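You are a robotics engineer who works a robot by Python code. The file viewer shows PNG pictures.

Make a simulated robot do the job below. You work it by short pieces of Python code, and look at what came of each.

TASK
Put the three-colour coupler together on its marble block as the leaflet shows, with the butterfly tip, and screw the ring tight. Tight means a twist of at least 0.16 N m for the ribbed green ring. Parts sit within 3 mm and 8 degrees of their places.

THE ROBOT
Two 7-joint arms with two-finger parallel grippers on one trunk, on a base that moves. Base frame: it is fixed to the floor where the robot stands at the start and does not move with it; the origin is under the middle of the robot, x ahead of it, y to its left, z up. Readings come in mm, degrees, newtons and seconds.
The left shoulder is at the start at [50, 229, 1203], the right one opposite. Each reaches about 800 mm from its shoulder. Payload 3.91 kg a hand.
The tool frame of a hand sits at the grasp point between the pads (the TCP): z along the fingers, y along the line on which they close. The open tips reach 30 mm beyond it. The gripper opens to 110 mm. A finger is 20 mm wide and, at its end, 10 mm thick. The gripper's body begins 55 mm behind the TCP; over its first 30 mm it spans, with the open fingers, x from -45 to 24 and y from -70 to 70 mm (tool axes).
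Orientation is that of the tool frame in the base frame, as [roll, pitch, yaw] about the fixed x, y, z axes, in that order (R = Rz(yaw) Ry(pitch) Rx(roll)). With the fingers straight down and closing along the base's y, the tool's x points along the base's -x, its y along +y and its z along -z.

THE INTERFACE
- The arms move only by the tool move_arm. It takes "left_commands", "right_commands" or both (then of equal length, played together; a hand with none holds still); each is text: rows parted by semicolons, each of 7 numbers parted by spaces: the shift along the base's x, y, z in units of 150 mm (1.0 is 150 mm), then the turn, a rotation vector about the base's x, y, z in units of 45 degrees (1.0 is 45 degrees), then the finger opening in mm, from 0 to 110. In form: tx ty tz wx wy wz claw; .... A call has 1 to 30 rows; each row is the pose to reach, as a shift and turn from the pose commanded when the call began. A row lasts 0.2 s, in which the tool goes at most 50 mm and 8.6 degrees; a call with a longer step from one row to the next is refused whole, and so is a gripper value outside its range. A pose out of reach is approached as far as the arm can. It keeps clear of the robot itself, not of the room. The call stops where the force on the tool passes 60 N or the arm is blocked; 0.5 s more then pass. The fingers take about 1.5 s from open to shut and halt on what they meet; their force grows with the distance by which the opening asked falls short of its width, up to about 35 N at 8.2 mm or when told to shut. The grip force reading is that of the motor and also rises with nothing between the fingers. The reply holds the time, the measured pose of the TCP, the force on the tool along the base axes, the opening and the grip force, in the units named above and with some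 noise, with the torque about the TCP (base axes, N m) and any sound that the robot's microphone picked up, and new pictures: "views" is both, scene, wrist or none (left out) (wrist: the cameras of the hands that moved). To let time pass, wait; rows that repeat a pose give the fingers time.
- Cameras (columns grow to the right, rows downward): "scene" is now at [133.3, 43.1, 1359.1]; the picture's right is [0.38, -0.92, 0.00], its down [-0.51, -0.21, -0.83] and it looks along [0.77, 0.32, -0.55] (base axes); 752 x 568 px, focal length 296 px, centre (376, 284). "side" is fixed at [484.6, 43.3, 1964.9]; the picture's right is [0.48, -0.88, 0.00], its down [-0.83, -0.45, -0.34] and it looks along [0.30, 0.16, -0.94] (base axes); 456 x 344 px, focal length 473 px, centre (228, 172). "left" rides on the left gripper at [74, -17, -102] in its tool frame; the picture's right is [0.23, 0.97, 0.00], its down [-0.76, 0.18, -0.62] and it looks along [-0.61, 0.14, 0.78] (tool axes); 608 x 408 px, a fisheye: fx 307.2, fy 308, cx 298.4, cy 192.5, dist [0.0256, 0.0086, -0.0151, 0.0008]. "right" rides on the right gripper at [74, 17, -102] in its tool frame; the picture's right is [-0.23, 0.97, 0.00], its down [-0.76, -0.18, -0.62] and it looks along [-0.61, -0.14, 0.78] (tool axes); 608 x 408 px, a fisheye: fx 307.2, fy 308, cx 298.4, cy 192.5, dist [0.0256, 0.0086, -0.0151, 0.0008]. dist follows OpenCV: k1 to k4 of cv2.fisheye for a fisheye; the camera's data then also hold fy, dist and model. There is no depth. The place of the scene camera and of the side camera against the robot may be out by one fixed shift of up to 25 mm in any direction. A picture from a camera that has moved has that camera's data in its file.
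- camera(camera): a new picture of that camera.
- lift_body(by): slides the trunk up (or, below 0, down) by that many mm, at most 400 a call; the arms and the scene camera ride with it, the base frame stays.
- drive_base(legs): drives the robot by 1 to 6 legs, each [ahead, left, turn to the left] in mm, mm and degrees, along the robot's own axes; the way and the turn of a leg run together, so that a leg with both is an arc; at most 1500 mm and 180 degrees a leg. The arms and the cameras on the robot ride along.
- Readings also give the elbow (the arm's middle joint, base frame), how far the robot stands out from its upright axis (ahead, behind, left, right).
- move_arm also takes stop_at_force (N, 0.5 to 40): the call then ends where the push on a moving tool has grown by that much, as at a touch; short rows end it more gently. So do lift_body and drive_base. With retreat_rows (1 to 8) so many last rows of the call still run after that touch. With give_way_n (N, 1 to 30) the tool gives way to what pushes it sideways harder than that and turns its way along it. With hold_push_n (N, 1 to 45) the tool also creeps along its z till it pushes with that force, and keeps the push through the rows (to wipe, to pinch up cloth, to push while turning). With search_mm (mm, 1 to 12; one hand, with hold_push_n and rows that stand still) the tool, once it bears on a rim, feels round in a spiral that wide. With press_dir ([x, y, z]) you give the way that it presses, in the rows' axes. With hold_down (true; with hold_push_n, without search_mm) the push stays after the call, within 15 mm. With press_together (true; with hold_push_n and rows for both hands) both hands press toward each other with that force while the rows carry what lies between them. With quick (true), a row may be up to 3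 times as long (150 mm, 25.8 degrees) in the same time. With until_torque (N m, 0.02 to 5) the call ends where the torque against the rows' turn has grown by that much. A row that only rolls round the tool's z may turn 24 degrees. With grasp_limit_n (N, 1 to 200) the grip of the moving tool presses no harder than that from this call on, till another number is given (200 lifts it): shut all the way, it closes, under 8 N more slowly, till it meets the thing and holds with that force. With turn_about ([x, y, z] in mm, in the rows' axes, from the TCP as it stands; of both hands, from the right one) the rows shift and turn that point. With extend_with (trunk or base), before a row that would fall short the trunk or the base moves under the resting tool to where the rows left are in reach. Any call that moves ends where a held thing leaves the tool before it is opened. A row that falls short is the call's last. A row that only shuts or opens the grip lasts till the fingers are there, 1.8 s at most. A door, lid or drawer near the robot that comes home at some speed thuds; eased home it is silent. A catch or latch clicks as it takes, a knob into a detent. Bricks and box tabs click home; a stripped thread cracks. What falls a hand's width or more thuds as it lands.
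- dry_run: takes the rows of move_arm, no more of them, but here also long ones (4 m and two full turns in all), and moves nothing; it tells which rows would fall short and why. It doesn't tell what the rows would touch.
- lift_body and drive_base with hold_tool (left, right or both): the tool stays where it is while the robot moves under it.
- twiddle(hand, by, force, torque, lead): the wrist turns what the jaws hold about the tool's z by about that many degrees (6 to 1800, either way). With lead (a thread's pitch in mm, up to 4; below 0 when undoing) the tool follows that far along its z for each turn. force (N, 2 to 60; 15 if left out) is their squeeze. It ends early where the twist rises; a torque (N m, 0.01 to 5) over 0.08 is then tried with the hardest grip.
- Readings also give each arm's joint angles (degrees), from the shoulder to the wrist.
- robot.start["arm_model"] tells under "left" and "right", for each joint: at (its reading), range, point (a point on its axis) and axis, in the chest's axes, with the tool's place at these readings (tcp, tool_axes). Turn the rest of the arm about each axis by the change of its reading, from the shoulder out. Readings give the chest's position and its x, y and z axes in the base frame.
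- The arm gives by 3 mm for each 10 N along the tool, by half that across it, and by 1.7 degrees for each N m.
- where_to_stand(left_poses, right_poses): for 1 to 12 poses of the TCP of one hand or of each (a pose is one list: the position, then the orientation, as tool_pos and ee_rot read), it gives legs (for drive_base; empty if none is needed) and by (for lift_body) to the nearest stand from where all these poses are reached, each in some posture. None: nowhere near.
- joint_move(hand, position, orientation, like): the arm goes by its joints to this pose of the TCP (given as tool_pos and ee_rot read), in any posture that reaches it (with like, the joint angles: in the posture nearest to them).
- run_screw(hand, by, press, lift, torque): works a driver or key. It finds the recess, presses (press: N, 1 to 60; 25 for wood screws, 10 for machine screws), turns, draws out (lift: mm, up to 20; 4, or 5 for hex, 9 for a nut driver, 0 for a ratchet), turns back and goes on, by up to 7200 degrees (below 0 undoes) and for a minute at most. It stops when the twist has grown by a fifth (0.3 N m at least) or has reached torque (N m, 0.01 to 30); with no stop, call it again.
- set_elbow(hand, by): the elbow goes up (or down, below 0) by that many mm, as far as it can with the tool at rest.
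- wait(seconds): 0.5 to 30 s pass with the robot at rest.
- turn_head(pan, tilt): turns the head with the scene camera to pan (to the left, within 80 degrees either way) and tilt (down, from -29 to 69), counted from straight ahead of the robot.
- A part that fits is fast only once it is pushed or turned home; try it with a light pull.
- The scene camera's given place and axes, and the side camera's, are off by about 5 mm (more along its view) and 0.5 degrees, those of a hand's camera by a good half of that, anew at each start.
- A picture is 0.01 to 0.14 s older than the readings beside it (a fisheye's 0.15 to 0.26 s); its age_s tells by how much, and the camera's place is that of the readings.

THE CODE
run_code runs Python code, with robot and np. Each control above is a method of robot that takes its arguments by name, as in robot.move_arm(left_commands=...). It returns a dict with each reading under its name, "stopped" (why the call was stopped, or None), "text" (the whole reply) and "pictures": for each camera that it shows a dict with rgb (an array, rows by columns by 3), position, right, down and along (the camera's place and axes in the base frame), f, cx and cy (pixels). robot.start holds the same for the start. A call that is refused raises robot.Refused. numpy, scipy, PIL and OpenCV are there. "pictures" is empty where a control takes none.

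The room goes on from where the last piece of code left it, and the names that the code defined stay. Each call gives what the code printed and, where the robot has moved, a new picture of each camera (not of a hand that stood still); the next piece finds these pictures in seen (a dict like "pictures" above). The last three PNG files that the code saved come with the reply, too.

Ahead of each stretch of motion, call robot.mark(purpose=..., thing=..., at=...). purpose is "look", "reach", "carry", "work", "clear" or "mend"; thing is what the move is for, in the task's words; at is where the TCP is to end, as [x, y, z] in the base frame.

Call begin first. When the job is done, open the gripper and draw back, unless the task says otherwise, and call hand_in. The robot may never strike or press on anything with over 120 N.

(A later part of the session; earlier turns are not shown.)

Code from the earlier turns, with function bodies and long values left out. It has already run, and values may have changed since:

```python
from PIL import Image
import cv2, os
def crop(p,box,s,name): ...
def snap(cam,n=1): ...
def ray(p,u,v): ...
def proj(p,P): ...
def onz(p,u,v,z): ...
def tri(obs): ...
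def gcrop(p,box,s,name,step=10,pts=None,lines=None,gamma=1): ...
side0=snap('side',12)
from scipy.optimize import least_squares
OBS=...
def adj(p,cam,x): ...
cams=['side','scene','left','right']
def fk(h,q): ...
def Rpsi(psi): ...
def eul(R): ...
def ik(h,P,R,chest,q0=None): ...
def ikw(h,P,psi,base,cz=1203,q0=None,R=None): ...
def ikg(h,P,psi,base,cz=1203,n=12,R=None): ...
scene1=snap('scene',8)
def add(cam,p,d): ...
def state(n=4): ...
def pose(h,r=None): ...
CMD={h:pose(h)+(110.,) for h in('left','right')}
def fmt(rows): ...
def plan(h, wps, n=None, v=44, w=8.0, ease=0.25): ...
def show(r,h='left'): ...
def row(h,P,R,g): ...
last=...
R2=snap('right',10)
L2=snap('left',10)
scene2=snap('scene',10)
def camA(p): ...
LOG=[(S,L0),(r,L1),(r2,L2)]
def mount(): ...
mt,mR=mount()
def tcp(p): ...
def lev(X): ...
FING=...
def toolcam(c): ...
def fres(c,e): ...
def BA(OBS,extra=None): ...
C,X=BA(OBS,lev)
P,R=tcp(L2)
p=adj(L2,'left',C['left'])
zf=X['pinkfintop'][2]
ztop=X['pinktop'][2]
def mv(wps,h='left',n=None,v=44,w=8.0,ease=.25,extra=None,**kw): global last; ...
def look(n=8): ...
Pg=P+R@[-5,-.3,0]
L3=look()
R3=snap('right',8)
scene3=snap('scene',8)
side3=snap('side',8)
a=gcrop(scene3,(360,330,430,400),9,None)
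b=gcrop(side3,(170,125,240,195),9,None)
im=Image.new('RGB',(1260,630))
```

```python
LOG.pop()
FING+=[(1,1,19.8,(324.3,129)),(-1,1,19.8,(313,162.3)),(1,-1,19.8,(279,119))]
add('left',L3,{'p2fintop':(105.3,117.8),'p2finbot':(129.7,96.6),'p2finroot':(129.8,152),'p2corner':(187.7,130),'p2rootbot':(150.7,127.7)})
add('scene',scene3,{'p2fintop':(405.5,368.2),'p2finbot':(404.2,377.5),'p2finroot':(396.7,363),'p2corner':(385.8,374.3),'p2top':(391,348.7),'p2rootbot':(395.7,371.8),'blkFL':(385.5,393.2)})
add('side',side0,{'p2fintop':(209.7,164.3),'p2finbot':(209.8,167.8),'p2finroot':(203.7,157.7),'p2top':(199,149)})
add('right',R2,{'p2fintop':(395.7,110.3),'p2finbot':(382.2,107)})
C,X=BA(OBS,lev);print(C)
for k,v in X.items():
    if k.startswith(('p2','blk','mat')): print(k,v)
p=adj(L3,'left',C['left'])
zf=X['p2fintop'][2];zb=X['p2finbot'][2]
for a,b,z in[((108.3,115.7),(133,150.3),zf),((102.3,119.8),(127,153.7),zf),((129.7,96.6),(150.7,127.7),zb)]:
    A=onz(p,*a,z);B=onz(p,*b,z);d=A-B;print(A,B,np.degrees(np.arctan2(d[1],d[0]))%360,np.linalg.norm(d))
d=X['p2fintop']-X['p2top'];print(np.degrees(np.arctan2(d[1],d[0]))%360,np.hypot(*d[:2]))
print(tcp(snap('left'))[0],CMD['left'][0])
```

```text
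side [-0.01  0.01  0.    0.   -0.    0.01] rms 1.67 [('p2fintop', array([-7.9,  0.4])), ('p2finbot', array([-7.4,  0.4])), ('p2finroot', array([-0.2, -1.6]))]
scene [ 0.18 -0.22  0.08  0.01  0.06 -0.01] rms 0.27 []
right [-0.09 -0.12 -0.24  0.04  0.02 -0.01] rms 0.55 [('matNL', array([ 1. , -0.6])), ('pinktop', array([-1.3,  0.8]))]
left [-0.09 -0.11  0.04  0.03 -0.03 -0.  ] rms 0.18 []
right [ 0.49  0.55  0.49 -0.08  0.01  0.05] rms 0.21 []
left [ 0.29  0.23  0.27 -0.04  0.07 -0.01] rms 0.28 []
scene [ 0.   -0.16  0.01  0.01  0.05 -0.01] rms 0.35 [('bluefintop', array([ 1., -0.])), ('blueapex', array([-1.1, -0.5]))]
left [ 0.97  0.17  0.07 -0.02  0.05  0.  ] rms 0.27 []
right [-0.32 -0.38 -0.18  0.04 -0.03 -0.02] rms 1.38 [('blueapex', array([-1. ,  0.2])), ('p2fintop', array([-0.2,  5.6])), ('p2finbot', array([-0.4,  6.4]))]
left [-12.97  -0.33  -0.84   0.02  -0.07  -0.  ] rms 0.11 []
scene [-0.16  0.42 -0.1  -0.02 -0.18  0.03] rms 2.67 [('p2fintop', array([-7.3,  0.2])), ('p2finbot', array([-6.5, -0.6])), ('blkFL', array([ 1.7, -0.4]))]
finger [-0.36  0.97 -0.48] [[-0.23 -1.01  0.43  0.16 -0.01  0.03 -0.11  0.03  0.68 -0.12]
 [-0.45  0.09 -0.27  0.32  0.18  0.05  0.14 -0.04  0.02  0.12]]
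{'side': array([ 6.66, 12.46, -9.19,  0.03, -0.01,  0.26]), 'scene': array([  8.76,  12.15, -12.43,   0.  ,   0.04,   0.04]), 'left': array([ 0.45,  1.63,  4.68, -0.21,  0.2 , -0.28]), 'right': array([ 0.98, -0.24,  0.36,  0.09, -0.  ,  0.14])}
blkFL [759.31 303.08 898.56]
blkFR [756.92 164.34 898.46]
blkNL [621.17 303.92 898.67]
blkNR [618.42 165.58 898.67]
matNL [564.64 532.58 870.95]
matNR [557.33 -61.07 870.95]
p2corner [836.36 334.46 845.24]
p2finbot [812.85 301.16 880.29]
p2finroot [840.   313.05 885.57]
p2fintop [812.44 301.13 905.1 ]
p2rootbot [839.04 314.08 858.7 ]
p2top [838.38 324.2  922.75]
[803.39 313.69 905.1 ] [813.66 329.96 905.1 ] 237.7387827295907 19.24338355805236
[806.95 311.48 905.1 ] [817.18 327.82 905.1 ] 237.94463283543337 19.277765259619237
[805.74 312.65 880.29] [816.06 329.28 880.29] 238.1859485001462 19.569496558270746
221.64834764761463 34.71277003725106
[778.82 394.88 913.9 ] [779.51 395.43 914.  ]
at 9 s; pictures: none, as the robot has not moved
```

```python
OBS=[o for o in OBS if not o[0].startswith('p2') and o[2] is not scene3]
import time
time.sleep(1.0)
L4=snap('left',8);R4=snap('right',8);scene4=snap('scene',8);side4=snap('side',8)
print(L4['age_s'],tcp(L4)[0])
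gcrop(L4,(70,80,220,220),7,'a.png')
gcrop(R4,(350,70,450,160),9,'b.png')
a=gcrop(scene4,(360,330,430,400),9,None);b=gcrop(side4,(170,125,240,195),9,None)
im=Image.new('RGB',(1260,630));im.paste(a,(0,0));im.paste(b,(630,0));im.save('c.png')
```

```text
0.199 [778.82 394.88 913.9 ]
at 9 s; pictures: a.png, b.png, c.png
```

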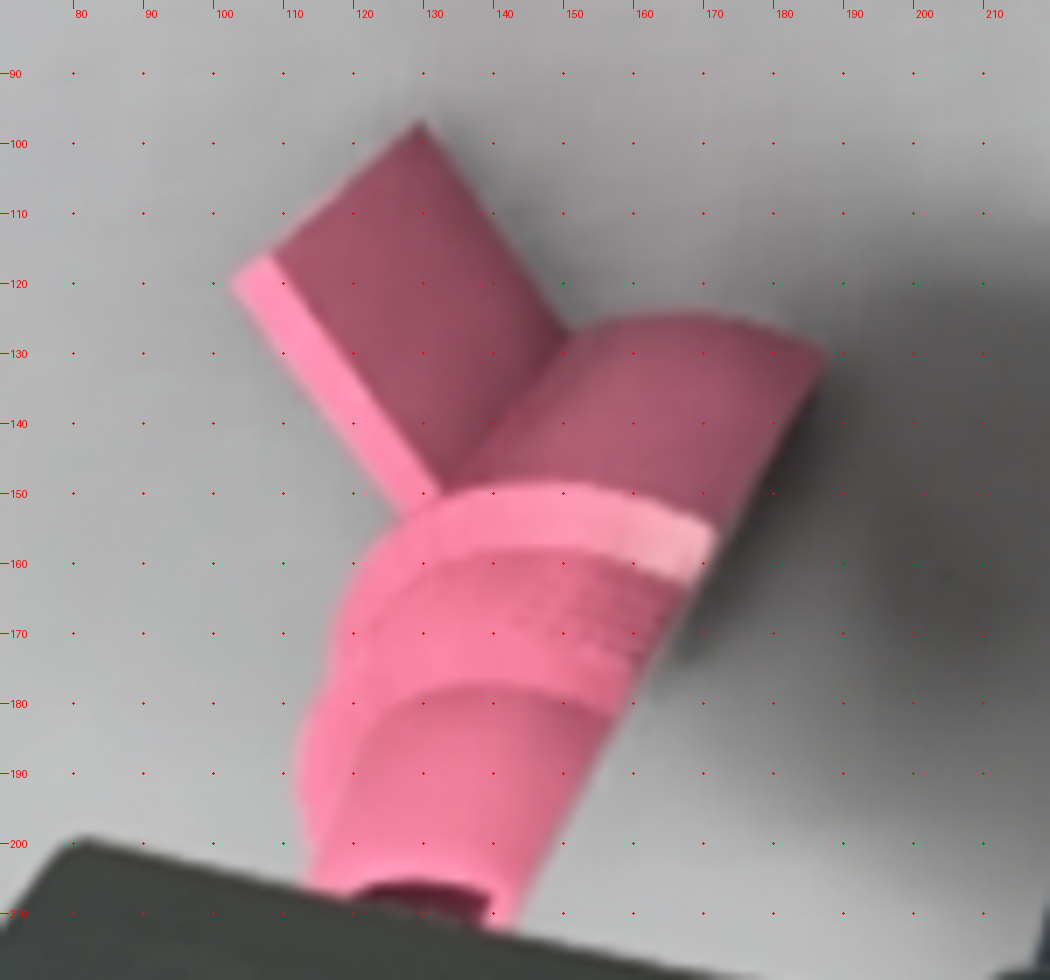

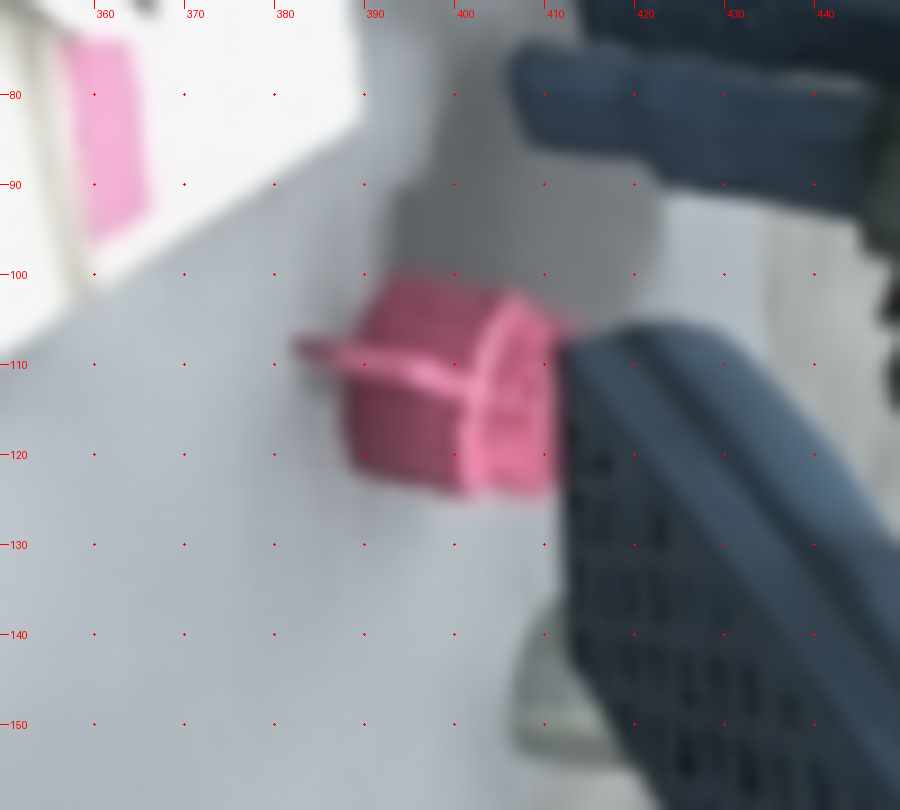

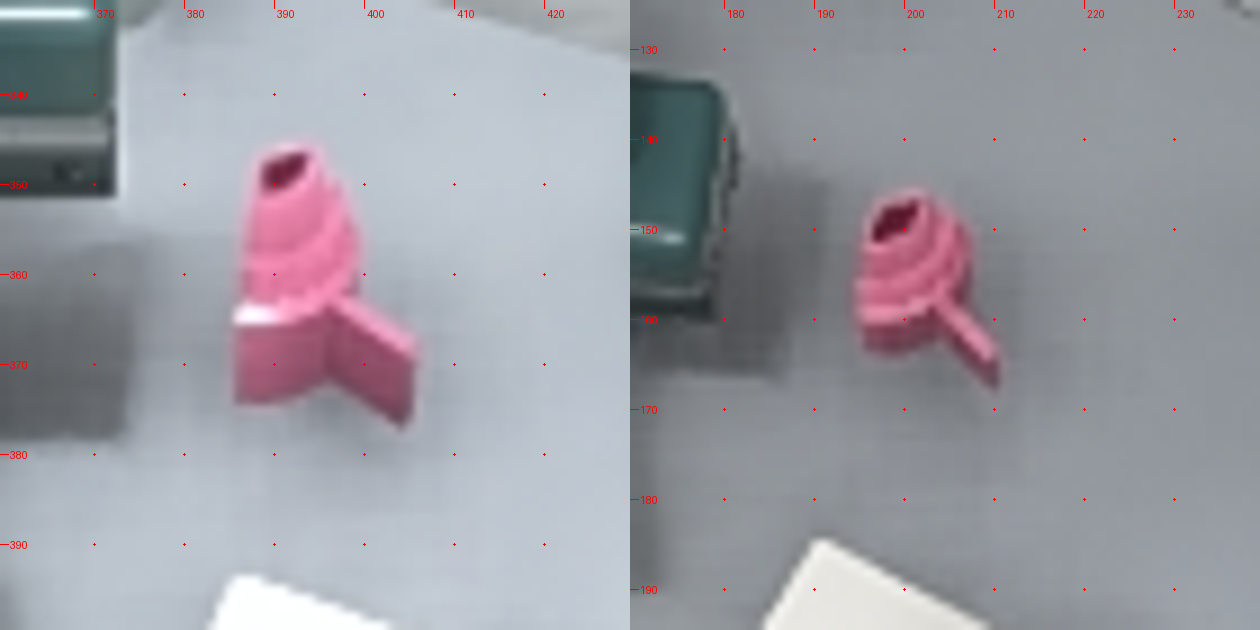

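```python
C,X=BA(OBS,lev)
sd=adj(side0,'side',C['side']);sc=adj(scene4,'scene',C['scene'])
A=tri([(sd,209.7,164.3),(sc,405.5,368.2)]);B=tri([(sd,199,149),(sc,391,348.7)]);d=(A[0]-B[0])[:2];a=np.degrees(np.arctan2(d[1],d[0]))%360;print(A,B,a)
Pg=A[0]-9*Rpsi(a)[:,0];Pg[2]=980
robot.mark(purpose='mend',thing='pink part of the coupler',at=Pg.tolist())
mv([(CMD['left'][0]+[2,-6,55],Rpsi(210),24),(Pg,Rpsi(a),28)],v=36,ease=.5,extra=[28])
L5=look();scene5=snap('scene',8);side5=snap('side',8);R5=snap('right',8)
gcrop(L5,(220,60,380,200),7,'a.png')
gcrop(R5,(350,70,450,160),9,'b.png')
gcrop(scene5,(360,320,450,410),9,'c.png')
```

```text
side [-0.    0.01 -0.   -0.    0.    0.01] rms 0.21 []
scene [ 0.13 -0.02  0.04  0.01  0.   -0.01] rms 0.26 []
right [-0.15 -0.06 -0.2   0.03  0.   -0.01] rms 0.49 [('pinktop', array([-1.2,  0.7]))]
left [-0.09  0.02  0.02 -0.   -0.02  0.  ] rms 0.14 []
right [ 0.22  0.44  0.52 -0.06 -0.02  0.05] rms 0.19 []
left [ 0.11  0.2   0.09 -0.03  0.03 -0.02] rms 0.27 []
scene [-0.12  0.02 -0.05 -0.01  0.    0.01] rms 0.35 [('blueapex', array([-1.2, -0.4]))]
left [ 0.08 -0.24 -0.11  0.02  0.   -0.01] rms 0.2 []
right [-0.06 -0.33 -0.25  0.04  0.02 -0.03] rms 0.31 [('blueapex', array([-1. ,  0.3]))]
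finger [-0.43  0.76 -0.02] [[ 0.25 -0.56  0.12 -0.07 -0.18 -0.1   0.03 -0.26  0.44  0.12]
 [-0.27  0.28 -0.39  0.15  0.15  0.04  0.14 -0.1  -0.02  0.14]]
(array([823.66, 284.49, 901.  ]), [0.7, 0.7]) (array([837.62, 319.7 , 926.07]), [0.4, 0.4]) 248.37385369157528
t 11.5 stop None | pos [826.5 291.7 980.3] psi 248.50 z [0.07 0.19] F [0.6, -0.5, -0.6] T [-0.02, -0.01, -0.02] w 28.6 g 0.0
tcp [826.1  291.58 981.43] psi 248.55 tilt [0.05 0.13]
at 12 s; pictures: scene, left, side, a.png, b.png, c.png
```

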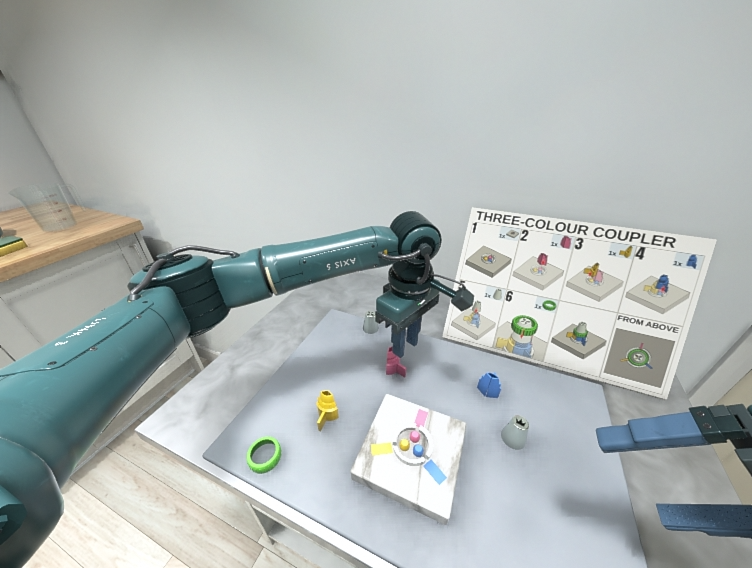

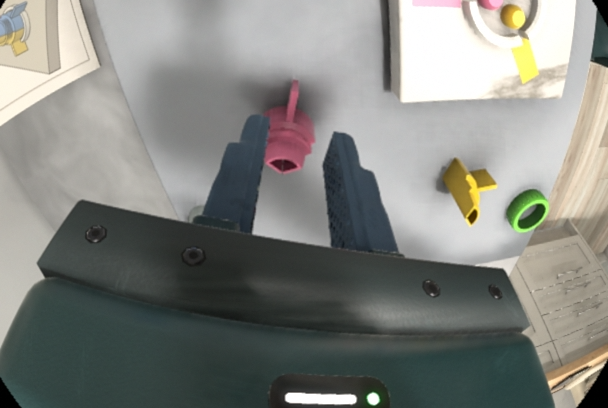

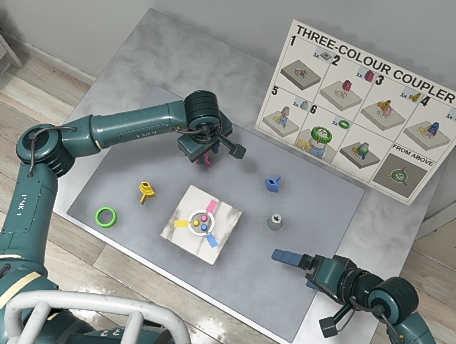

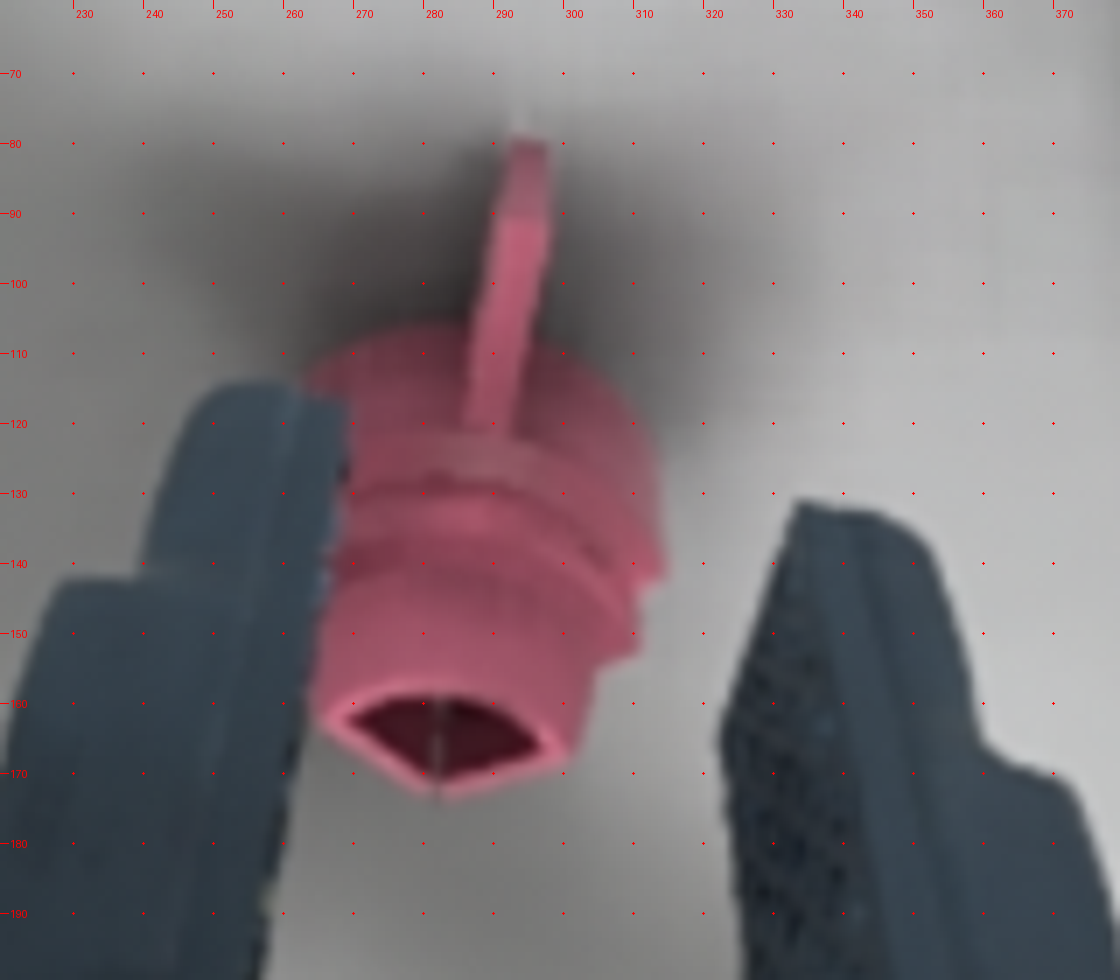

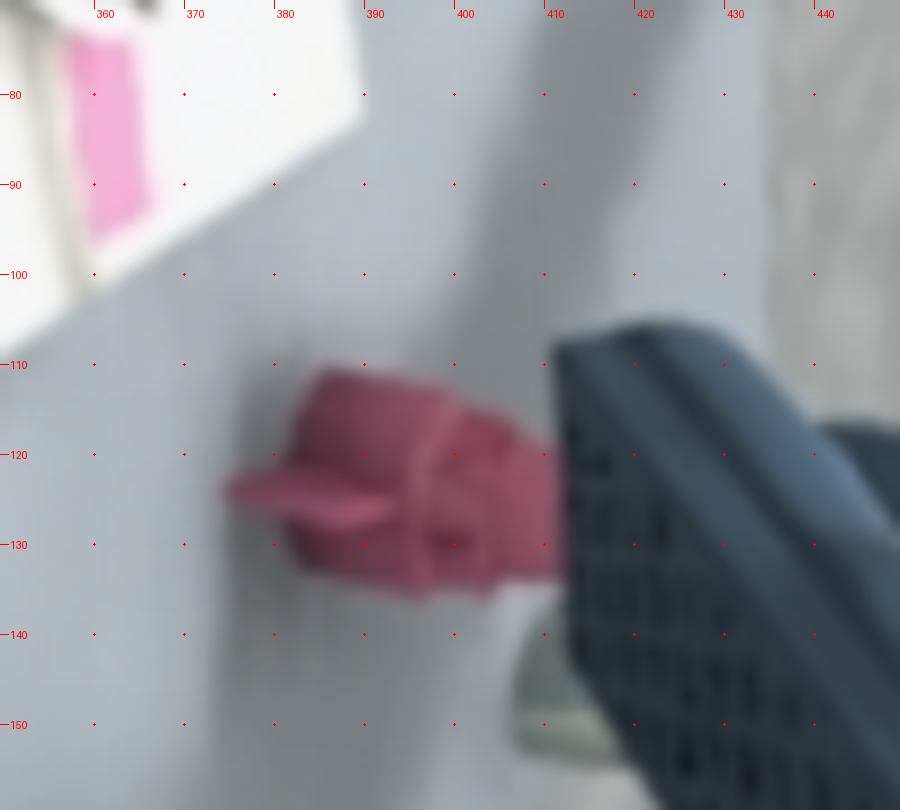

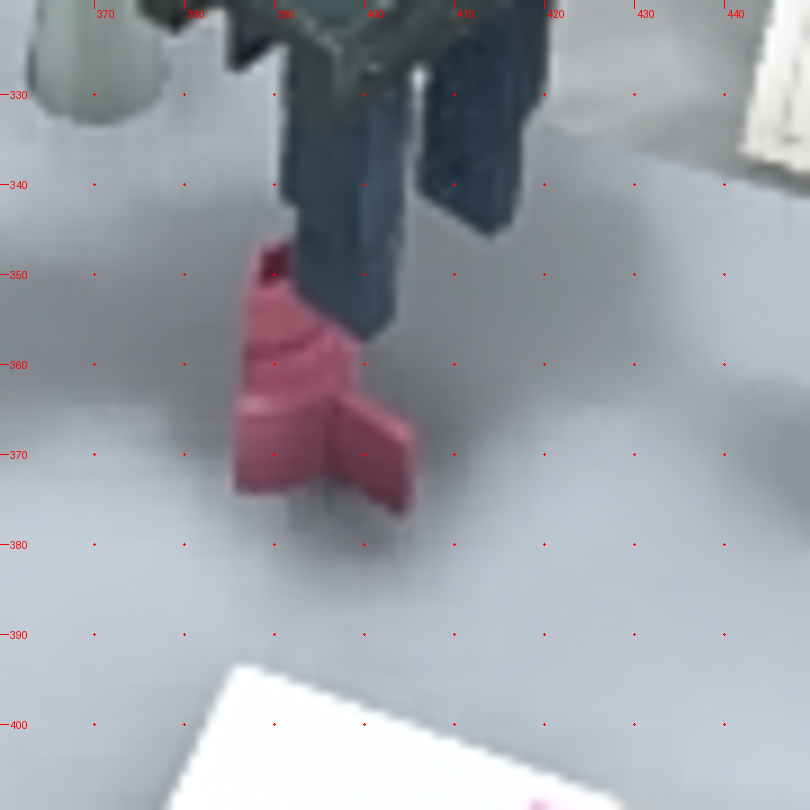

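```python
gcrop(L5,(380,0,590,115),6.5,'a.png')
gcrop(L5,(430,145,560,245),8,'b.png')
P,R=tcp(L5);p=adj(L5,'left',C['left']);zf=899;ztop=926.6
for uv,z in[((290.3,90),zf),((298,91),zf),((285.8,120.5),zf),((292.7,121.5),zf),((294.8,79.3),874.7),((314.7,142),zf-1),((282.3,174),ztop),((264.5,162.3),ztop),((301.5,168.5),ztop)]:
    print(uv,R.T@(onz(p,*uv,z)-P))
print(proj(p,[X[k] for k in('blkFL','blkNL','yelmark','yelpeg','yeltop','ringtop')]))
```

```text
(290.3, 90) [ 5.79 -6.06 82.41]
(298, 91) [ 6.24 -1.32 82.41]
(285.8, 120.5) [-15.28  -4.29  82.47]
(292.7, 121.5) [-14.96   0.2   82.46]
(294.8, 79.3) [  5.49  -3.53 106.72]
(314.7, 142) [-26.89  18.15  83.5 ]
(282.3, 174) [-37.84  -0.55  54.92]
(264.5, 162.3) [-31.91 -12.65  54.9 ]
(301.5, 168.5) [-31.13   9.89  54.9 ]
[[402.71 104.1 ]
 [562.52 100.97]
 [532.1   81.62]
 [520.58  21.28]
 [472.92 218.24]
 [531.94 218.06]]
at 12 s; pictures: a.png, b.png
```

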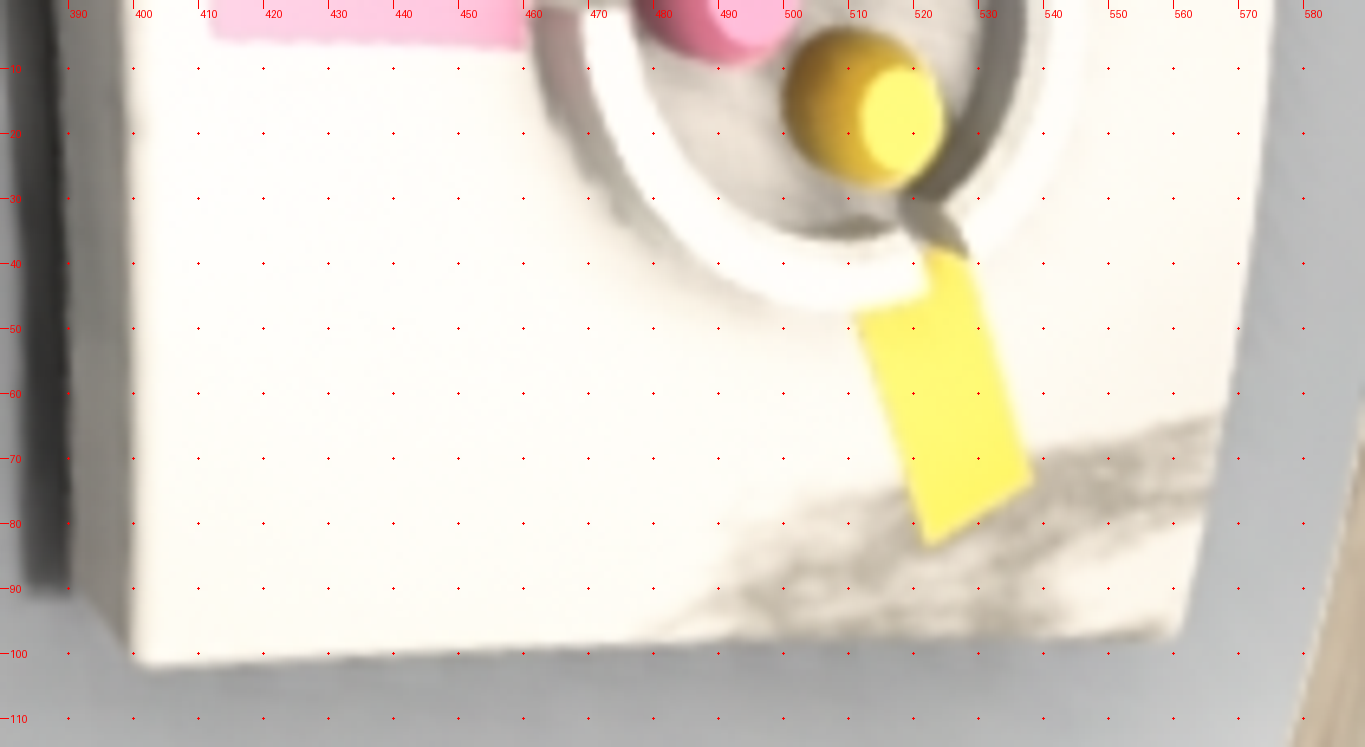

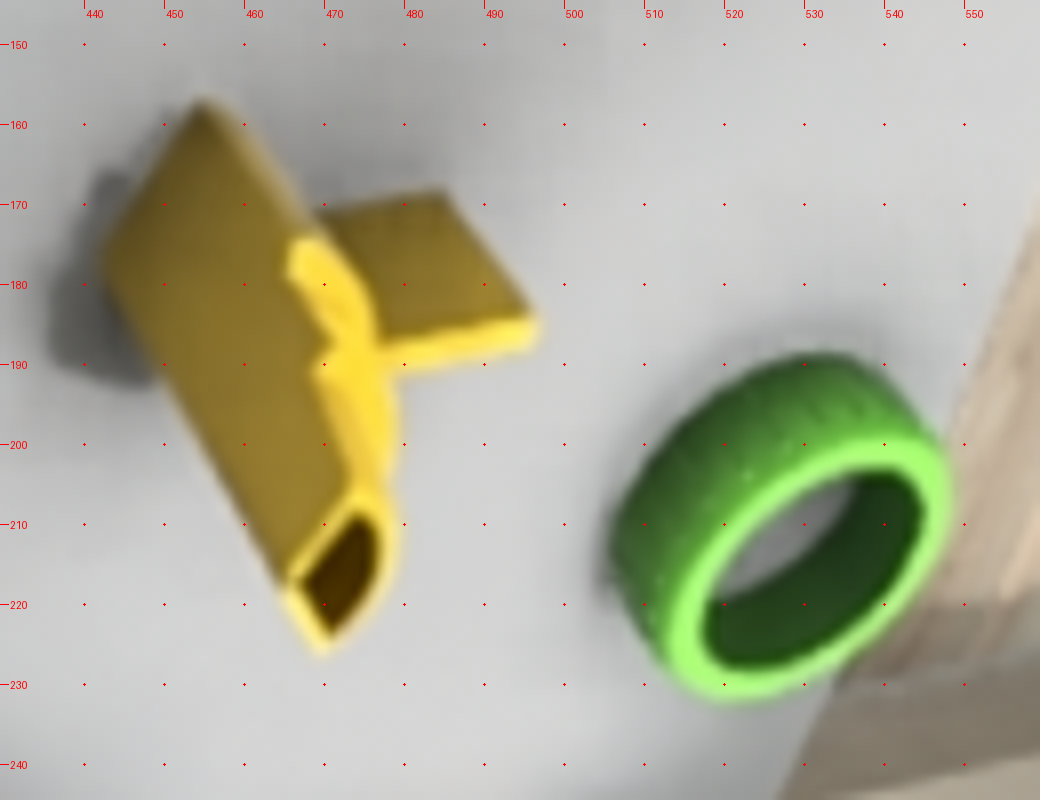

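```python
def settle(t=.5):
    global last
    last=robot.wait(seconds=t);show(last)
settle()
L6=look()
g=lambda p,b:cv2.cvtColor(p['rgb'][b[1]:b[3],b[0]:b[2]],cv2.COLOR_RGB2GRAY).astype(np.float32)
def shift(p,q,b):
    W=np.eye(2,3,dtype=np.float32)
    cc,W=cv2.findTransformECC(g(p,b),g(q,b),W,cv2.MOTION_TRANSLATION,(3,200,1e-6),None,3);return W[:,2]
for b in[(275,65,320,180),(380,70,430,115),(490,0,560,90),(540,70,580,110),(430,150,505,235),(500,180,555,240)]: print(b,shift(L5,L6,b))
gcrop(L6,(380,0,590,115),6.5,'a.png')
gcrop(L6,(220,60,380,200),7,'b.png')
```

```text
t 12.0 stop None | pos [826.2 292.1 980.2] psi 248.40 z [0.13 0.06] F [1.4, 0.4, 0.1] T [0.02, 0.01, 0.02] w 28.6 g 0.1
tcp [824.88 291.25 980.09] psi 248.47 tilt [0.03 0.18]
(275, 65, 320, 180) [1.2  1.16]
(380, 70, 430, 115) [1.37 2.58]
(490, 0, 560, 90) [1.14 4.34]
(540, 70, 580, 110) [-0.06  4.07]
(430, 150, 505, 235) [-0.8   2.21]
(500, 180, 555, 240) [-1.46  2.5 ]
at 12 s; pictures: scene, side, a.png, b.png
```

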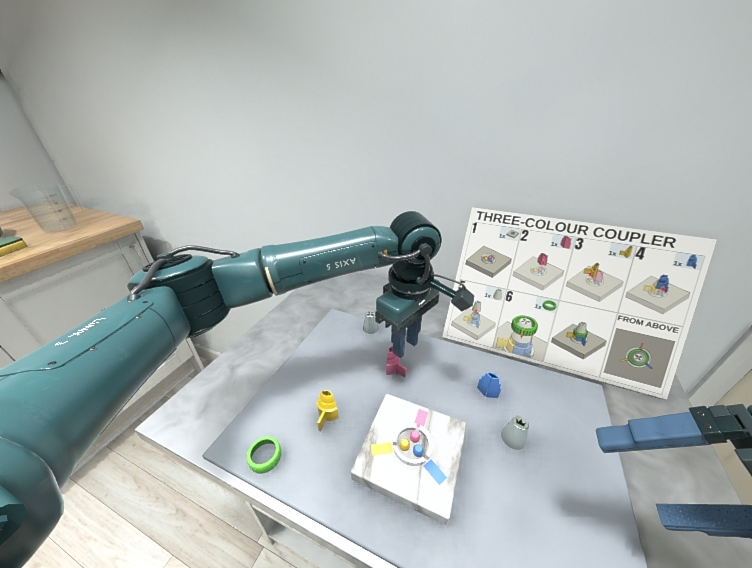

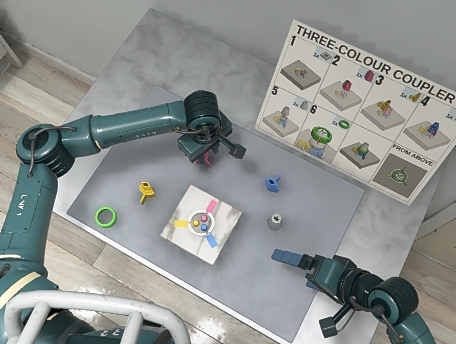

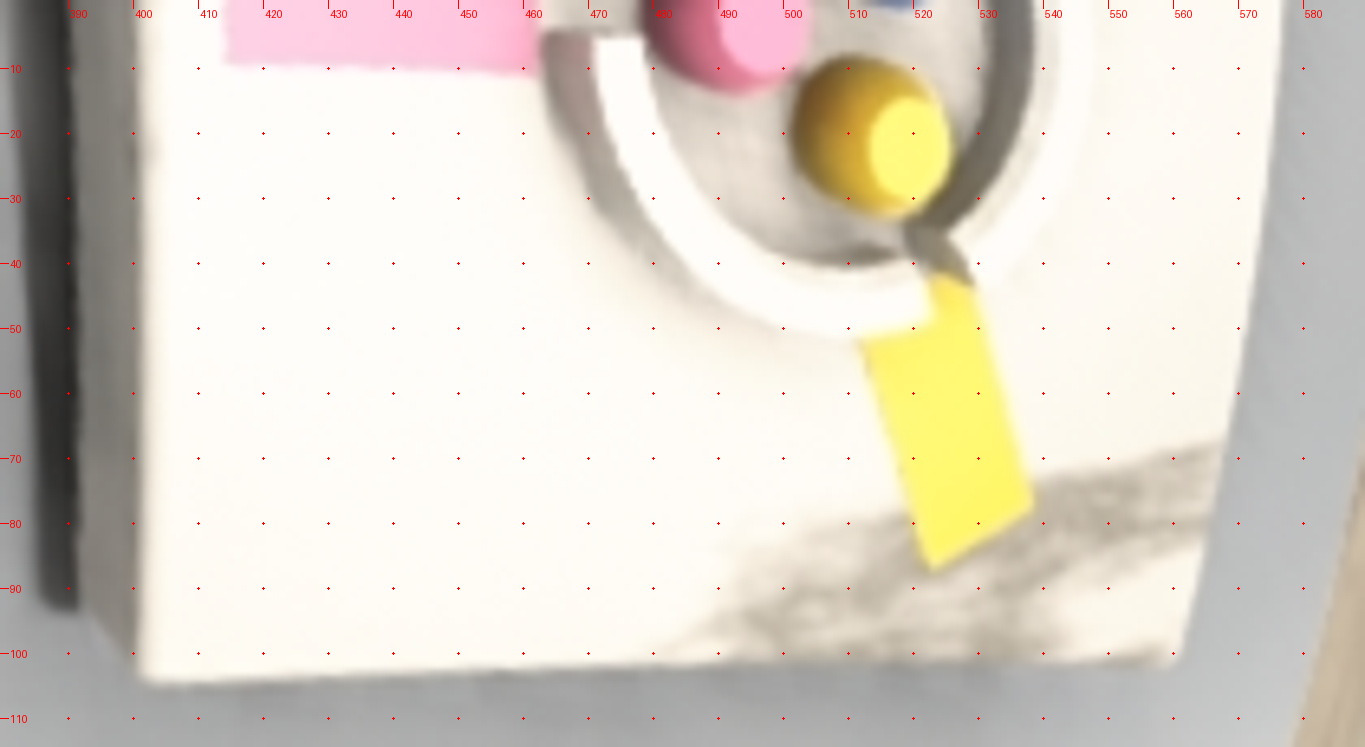

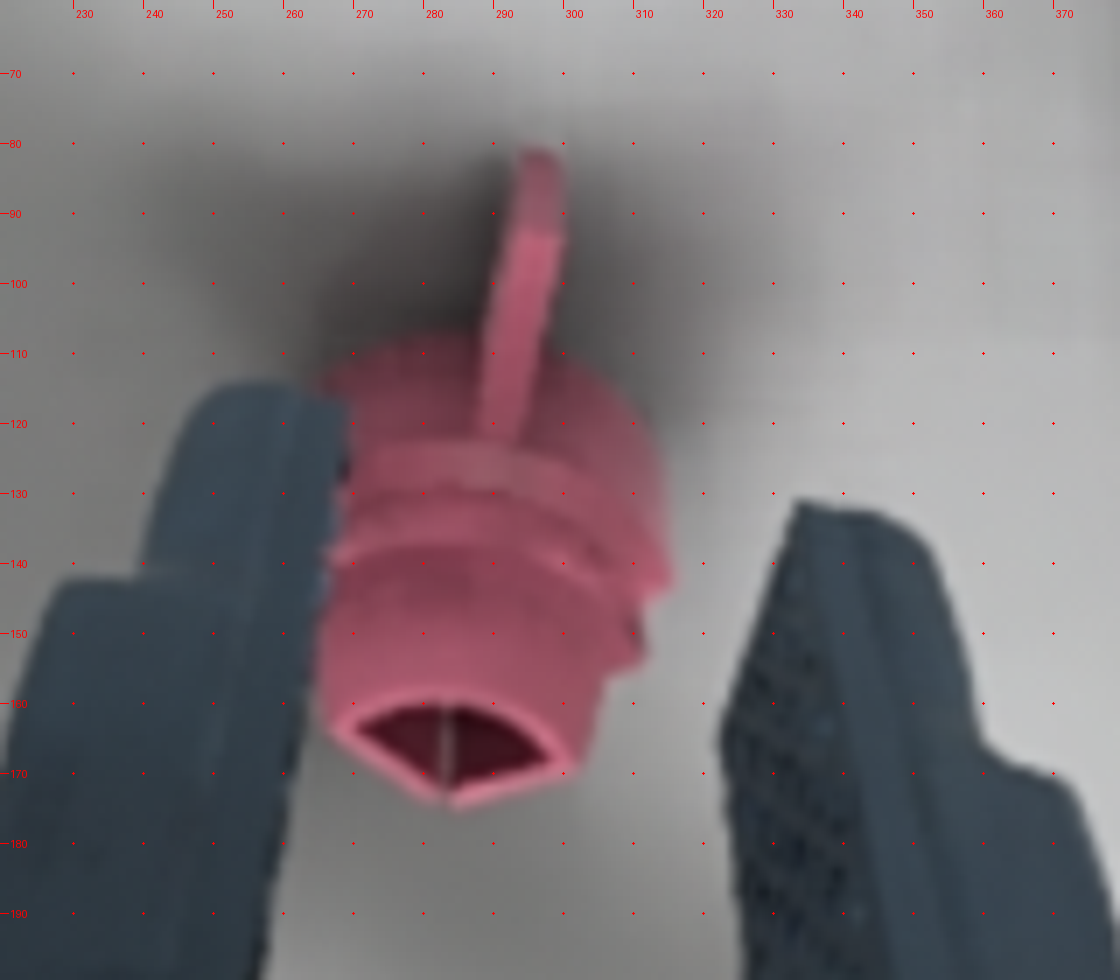

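```python
def psi_of(R): return np.degrees(np.arctan2(R[1,0],R[0,0]))%360
def cmdcam(p):
    # the picture with the camera at the commanded pose
    P,R,_=CMD['left'];q=dict(p);q['position']=P+R@mt;q['right'],q['down'],q['along']=(tcp(p)[1]@mR).T;return q
q6=cmdcam(L6);p=adj(q6,'left',C['left'])
E=onz(p,296.2,92.2,899);Rt=onz(p,290.7,122.3,899);Ap=onz(p,283.7,175.5,926.6);c1=onz(p,266,163.3,926.6);c2=onz(p,302.8,169.8,926.6)
ang=lambda d:np.degrees(np.arctan2(d[1],d[0]))%360
print(E,Rt,Ap,ang(E-Rt),ang(E-Ap),ang(E-(c1+c2)/2),ang(c1-c2))
a=ang(E-(c1+c2)/2)
Pg=E-8.7*Rpsi(a)[:,0];Pg[2]=914
robot.mark(purpose='reach',thing='pink part of the coupler',at=Pg.tolist())
mv([(Pg+[0,0,30],Rpsi(a),22),(Pg,Rpsi(a),18)],v=22,ease=.5,extra=[18])
L7=look()
gcrop(L7,(200,80,380,250),6,'a.png')
```

```text
[827.   287.35 899.  ] [833.49 307.26 899.  ] [840.48 328.77 926.6 ] 251.95308415149887 251.97607230529206 251.2272954584933 339.8093227643559
t 13.3 stop None | pos [828.5 294.9 914.5] psi 251.00 z [0.03 0.09] F [-0.6, 0.1, 0.2] T [0.03, 0.04, -0.03] w 19.8 g 0.0
tcp [829.03 295.88 914.77] psi 251.02 tilt [-0.01  0.02]
at 13 s; pictures: scene, left, side, a.png
```

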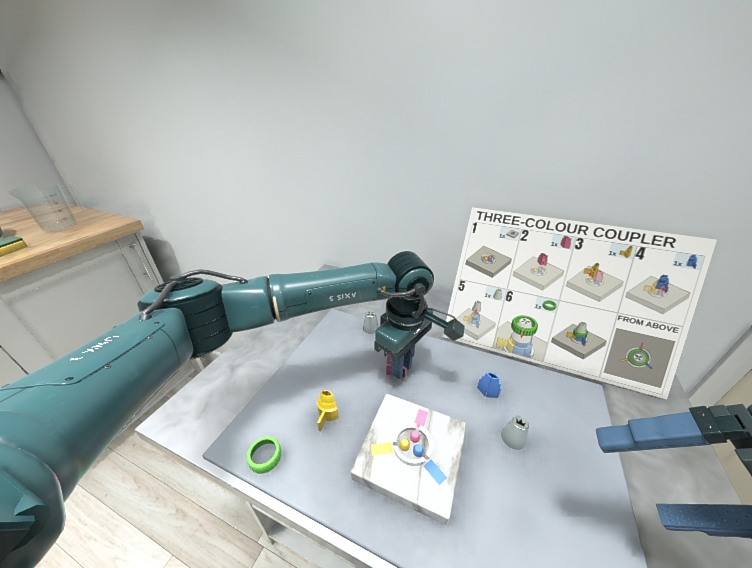

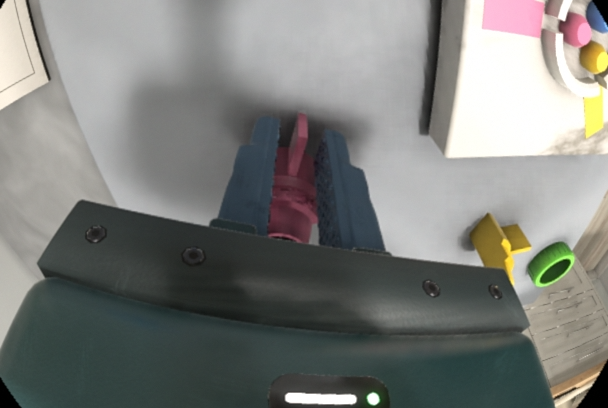

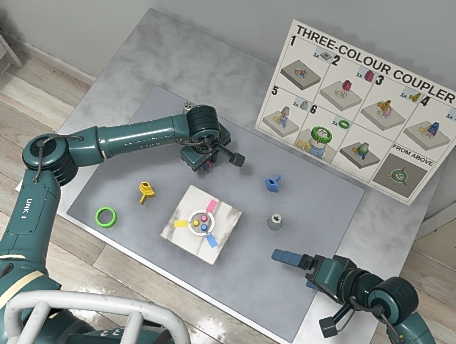

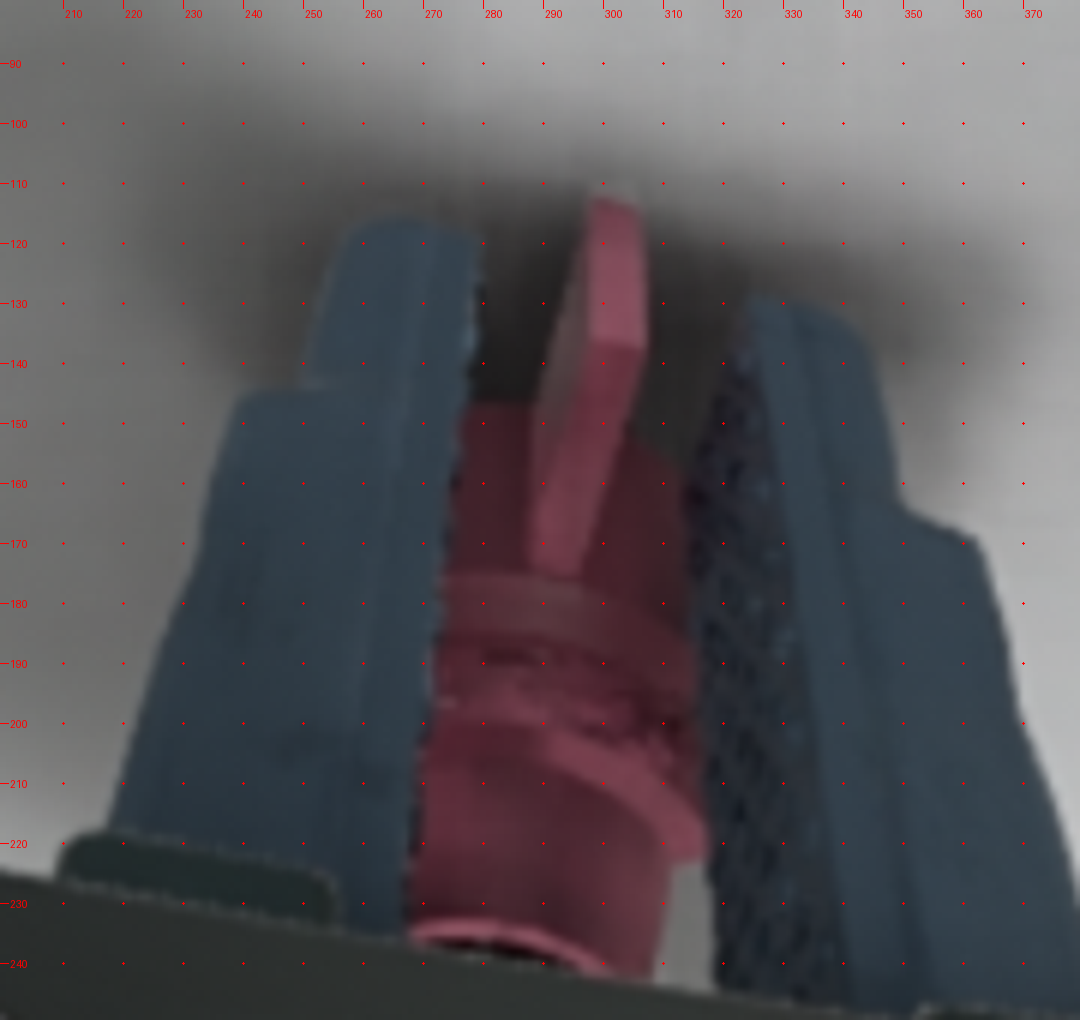

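```python
def grip(w,**kw):
    global last
    last=robot.move_arm(left_commands=f'0 0 0 0 0 0 {w}',**kw);CMD['left']=CMD['left'][:2]+(float(w),);show(last)
grip(0)
L8=look();cm8=CMD['left']
Cb=np.array([689.5,232.9,899.5]);yawb=-0.9
rT=35.5
if 1<last['left_grip_width']<6:
    Pt=Cb+rT*Rpsi(yawb)[:,0];Pt[2]=899.5+42+32
    robot.mark(purpose='carry',thing='pink part of the coupler',at=(Pt-[0,0,32]).tolist())
    mv([(CMD['left'][0]+[0,0,45],Rpsi(256),0),(np.array([790,268,990.]),Rpsi(295),0),(Pt,Rpsi(yawb),0)],v=30,ease=.3,extra=[0])
    settle()
    L9=look();cm9=CMD['left'];R9=snap('right',8)
    gcrop(L9,(200,40,420,250),5.5,'b.png')
    gcrop(R9,(310,10,440,130),8,'c.png')
gcrop(L8,(240,0,608,250),4,'a.png')
```

```text
t 14.1 stop None | pos [828.5 294.9 914.3] psi 251.00 z [0.03 0.09] F [0.5, 0.6, 0.9] T [-0.03, 0.02, 0.03] w 2.6 g 35.2
tcp [828.94 295.88 914.57] psi 251.01 tilt [-0.01  0.02]
t 18.2 stop None | pos [724.  231.6 972.6] psi 359.30 z [-0. -0.] F [1.0, 1.0, -0.5] T [-0.02, 0.0, 0.0] w 2.6 g 35.1
t 18.7 stop None | pos [724.2 231.5 972.9] psi 359.20 z [-0. -0.] F [-0.1, -0.6, -0.2] T [-0.01, -0.01, 0.02] w 2.6 g 35.5
tcp [723.48 231.28 971.83] psi 359.18 tilt [-0.05 -0.07]
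at 19 s; pictures: scene, left, side, b.png, c.png, a.png
```

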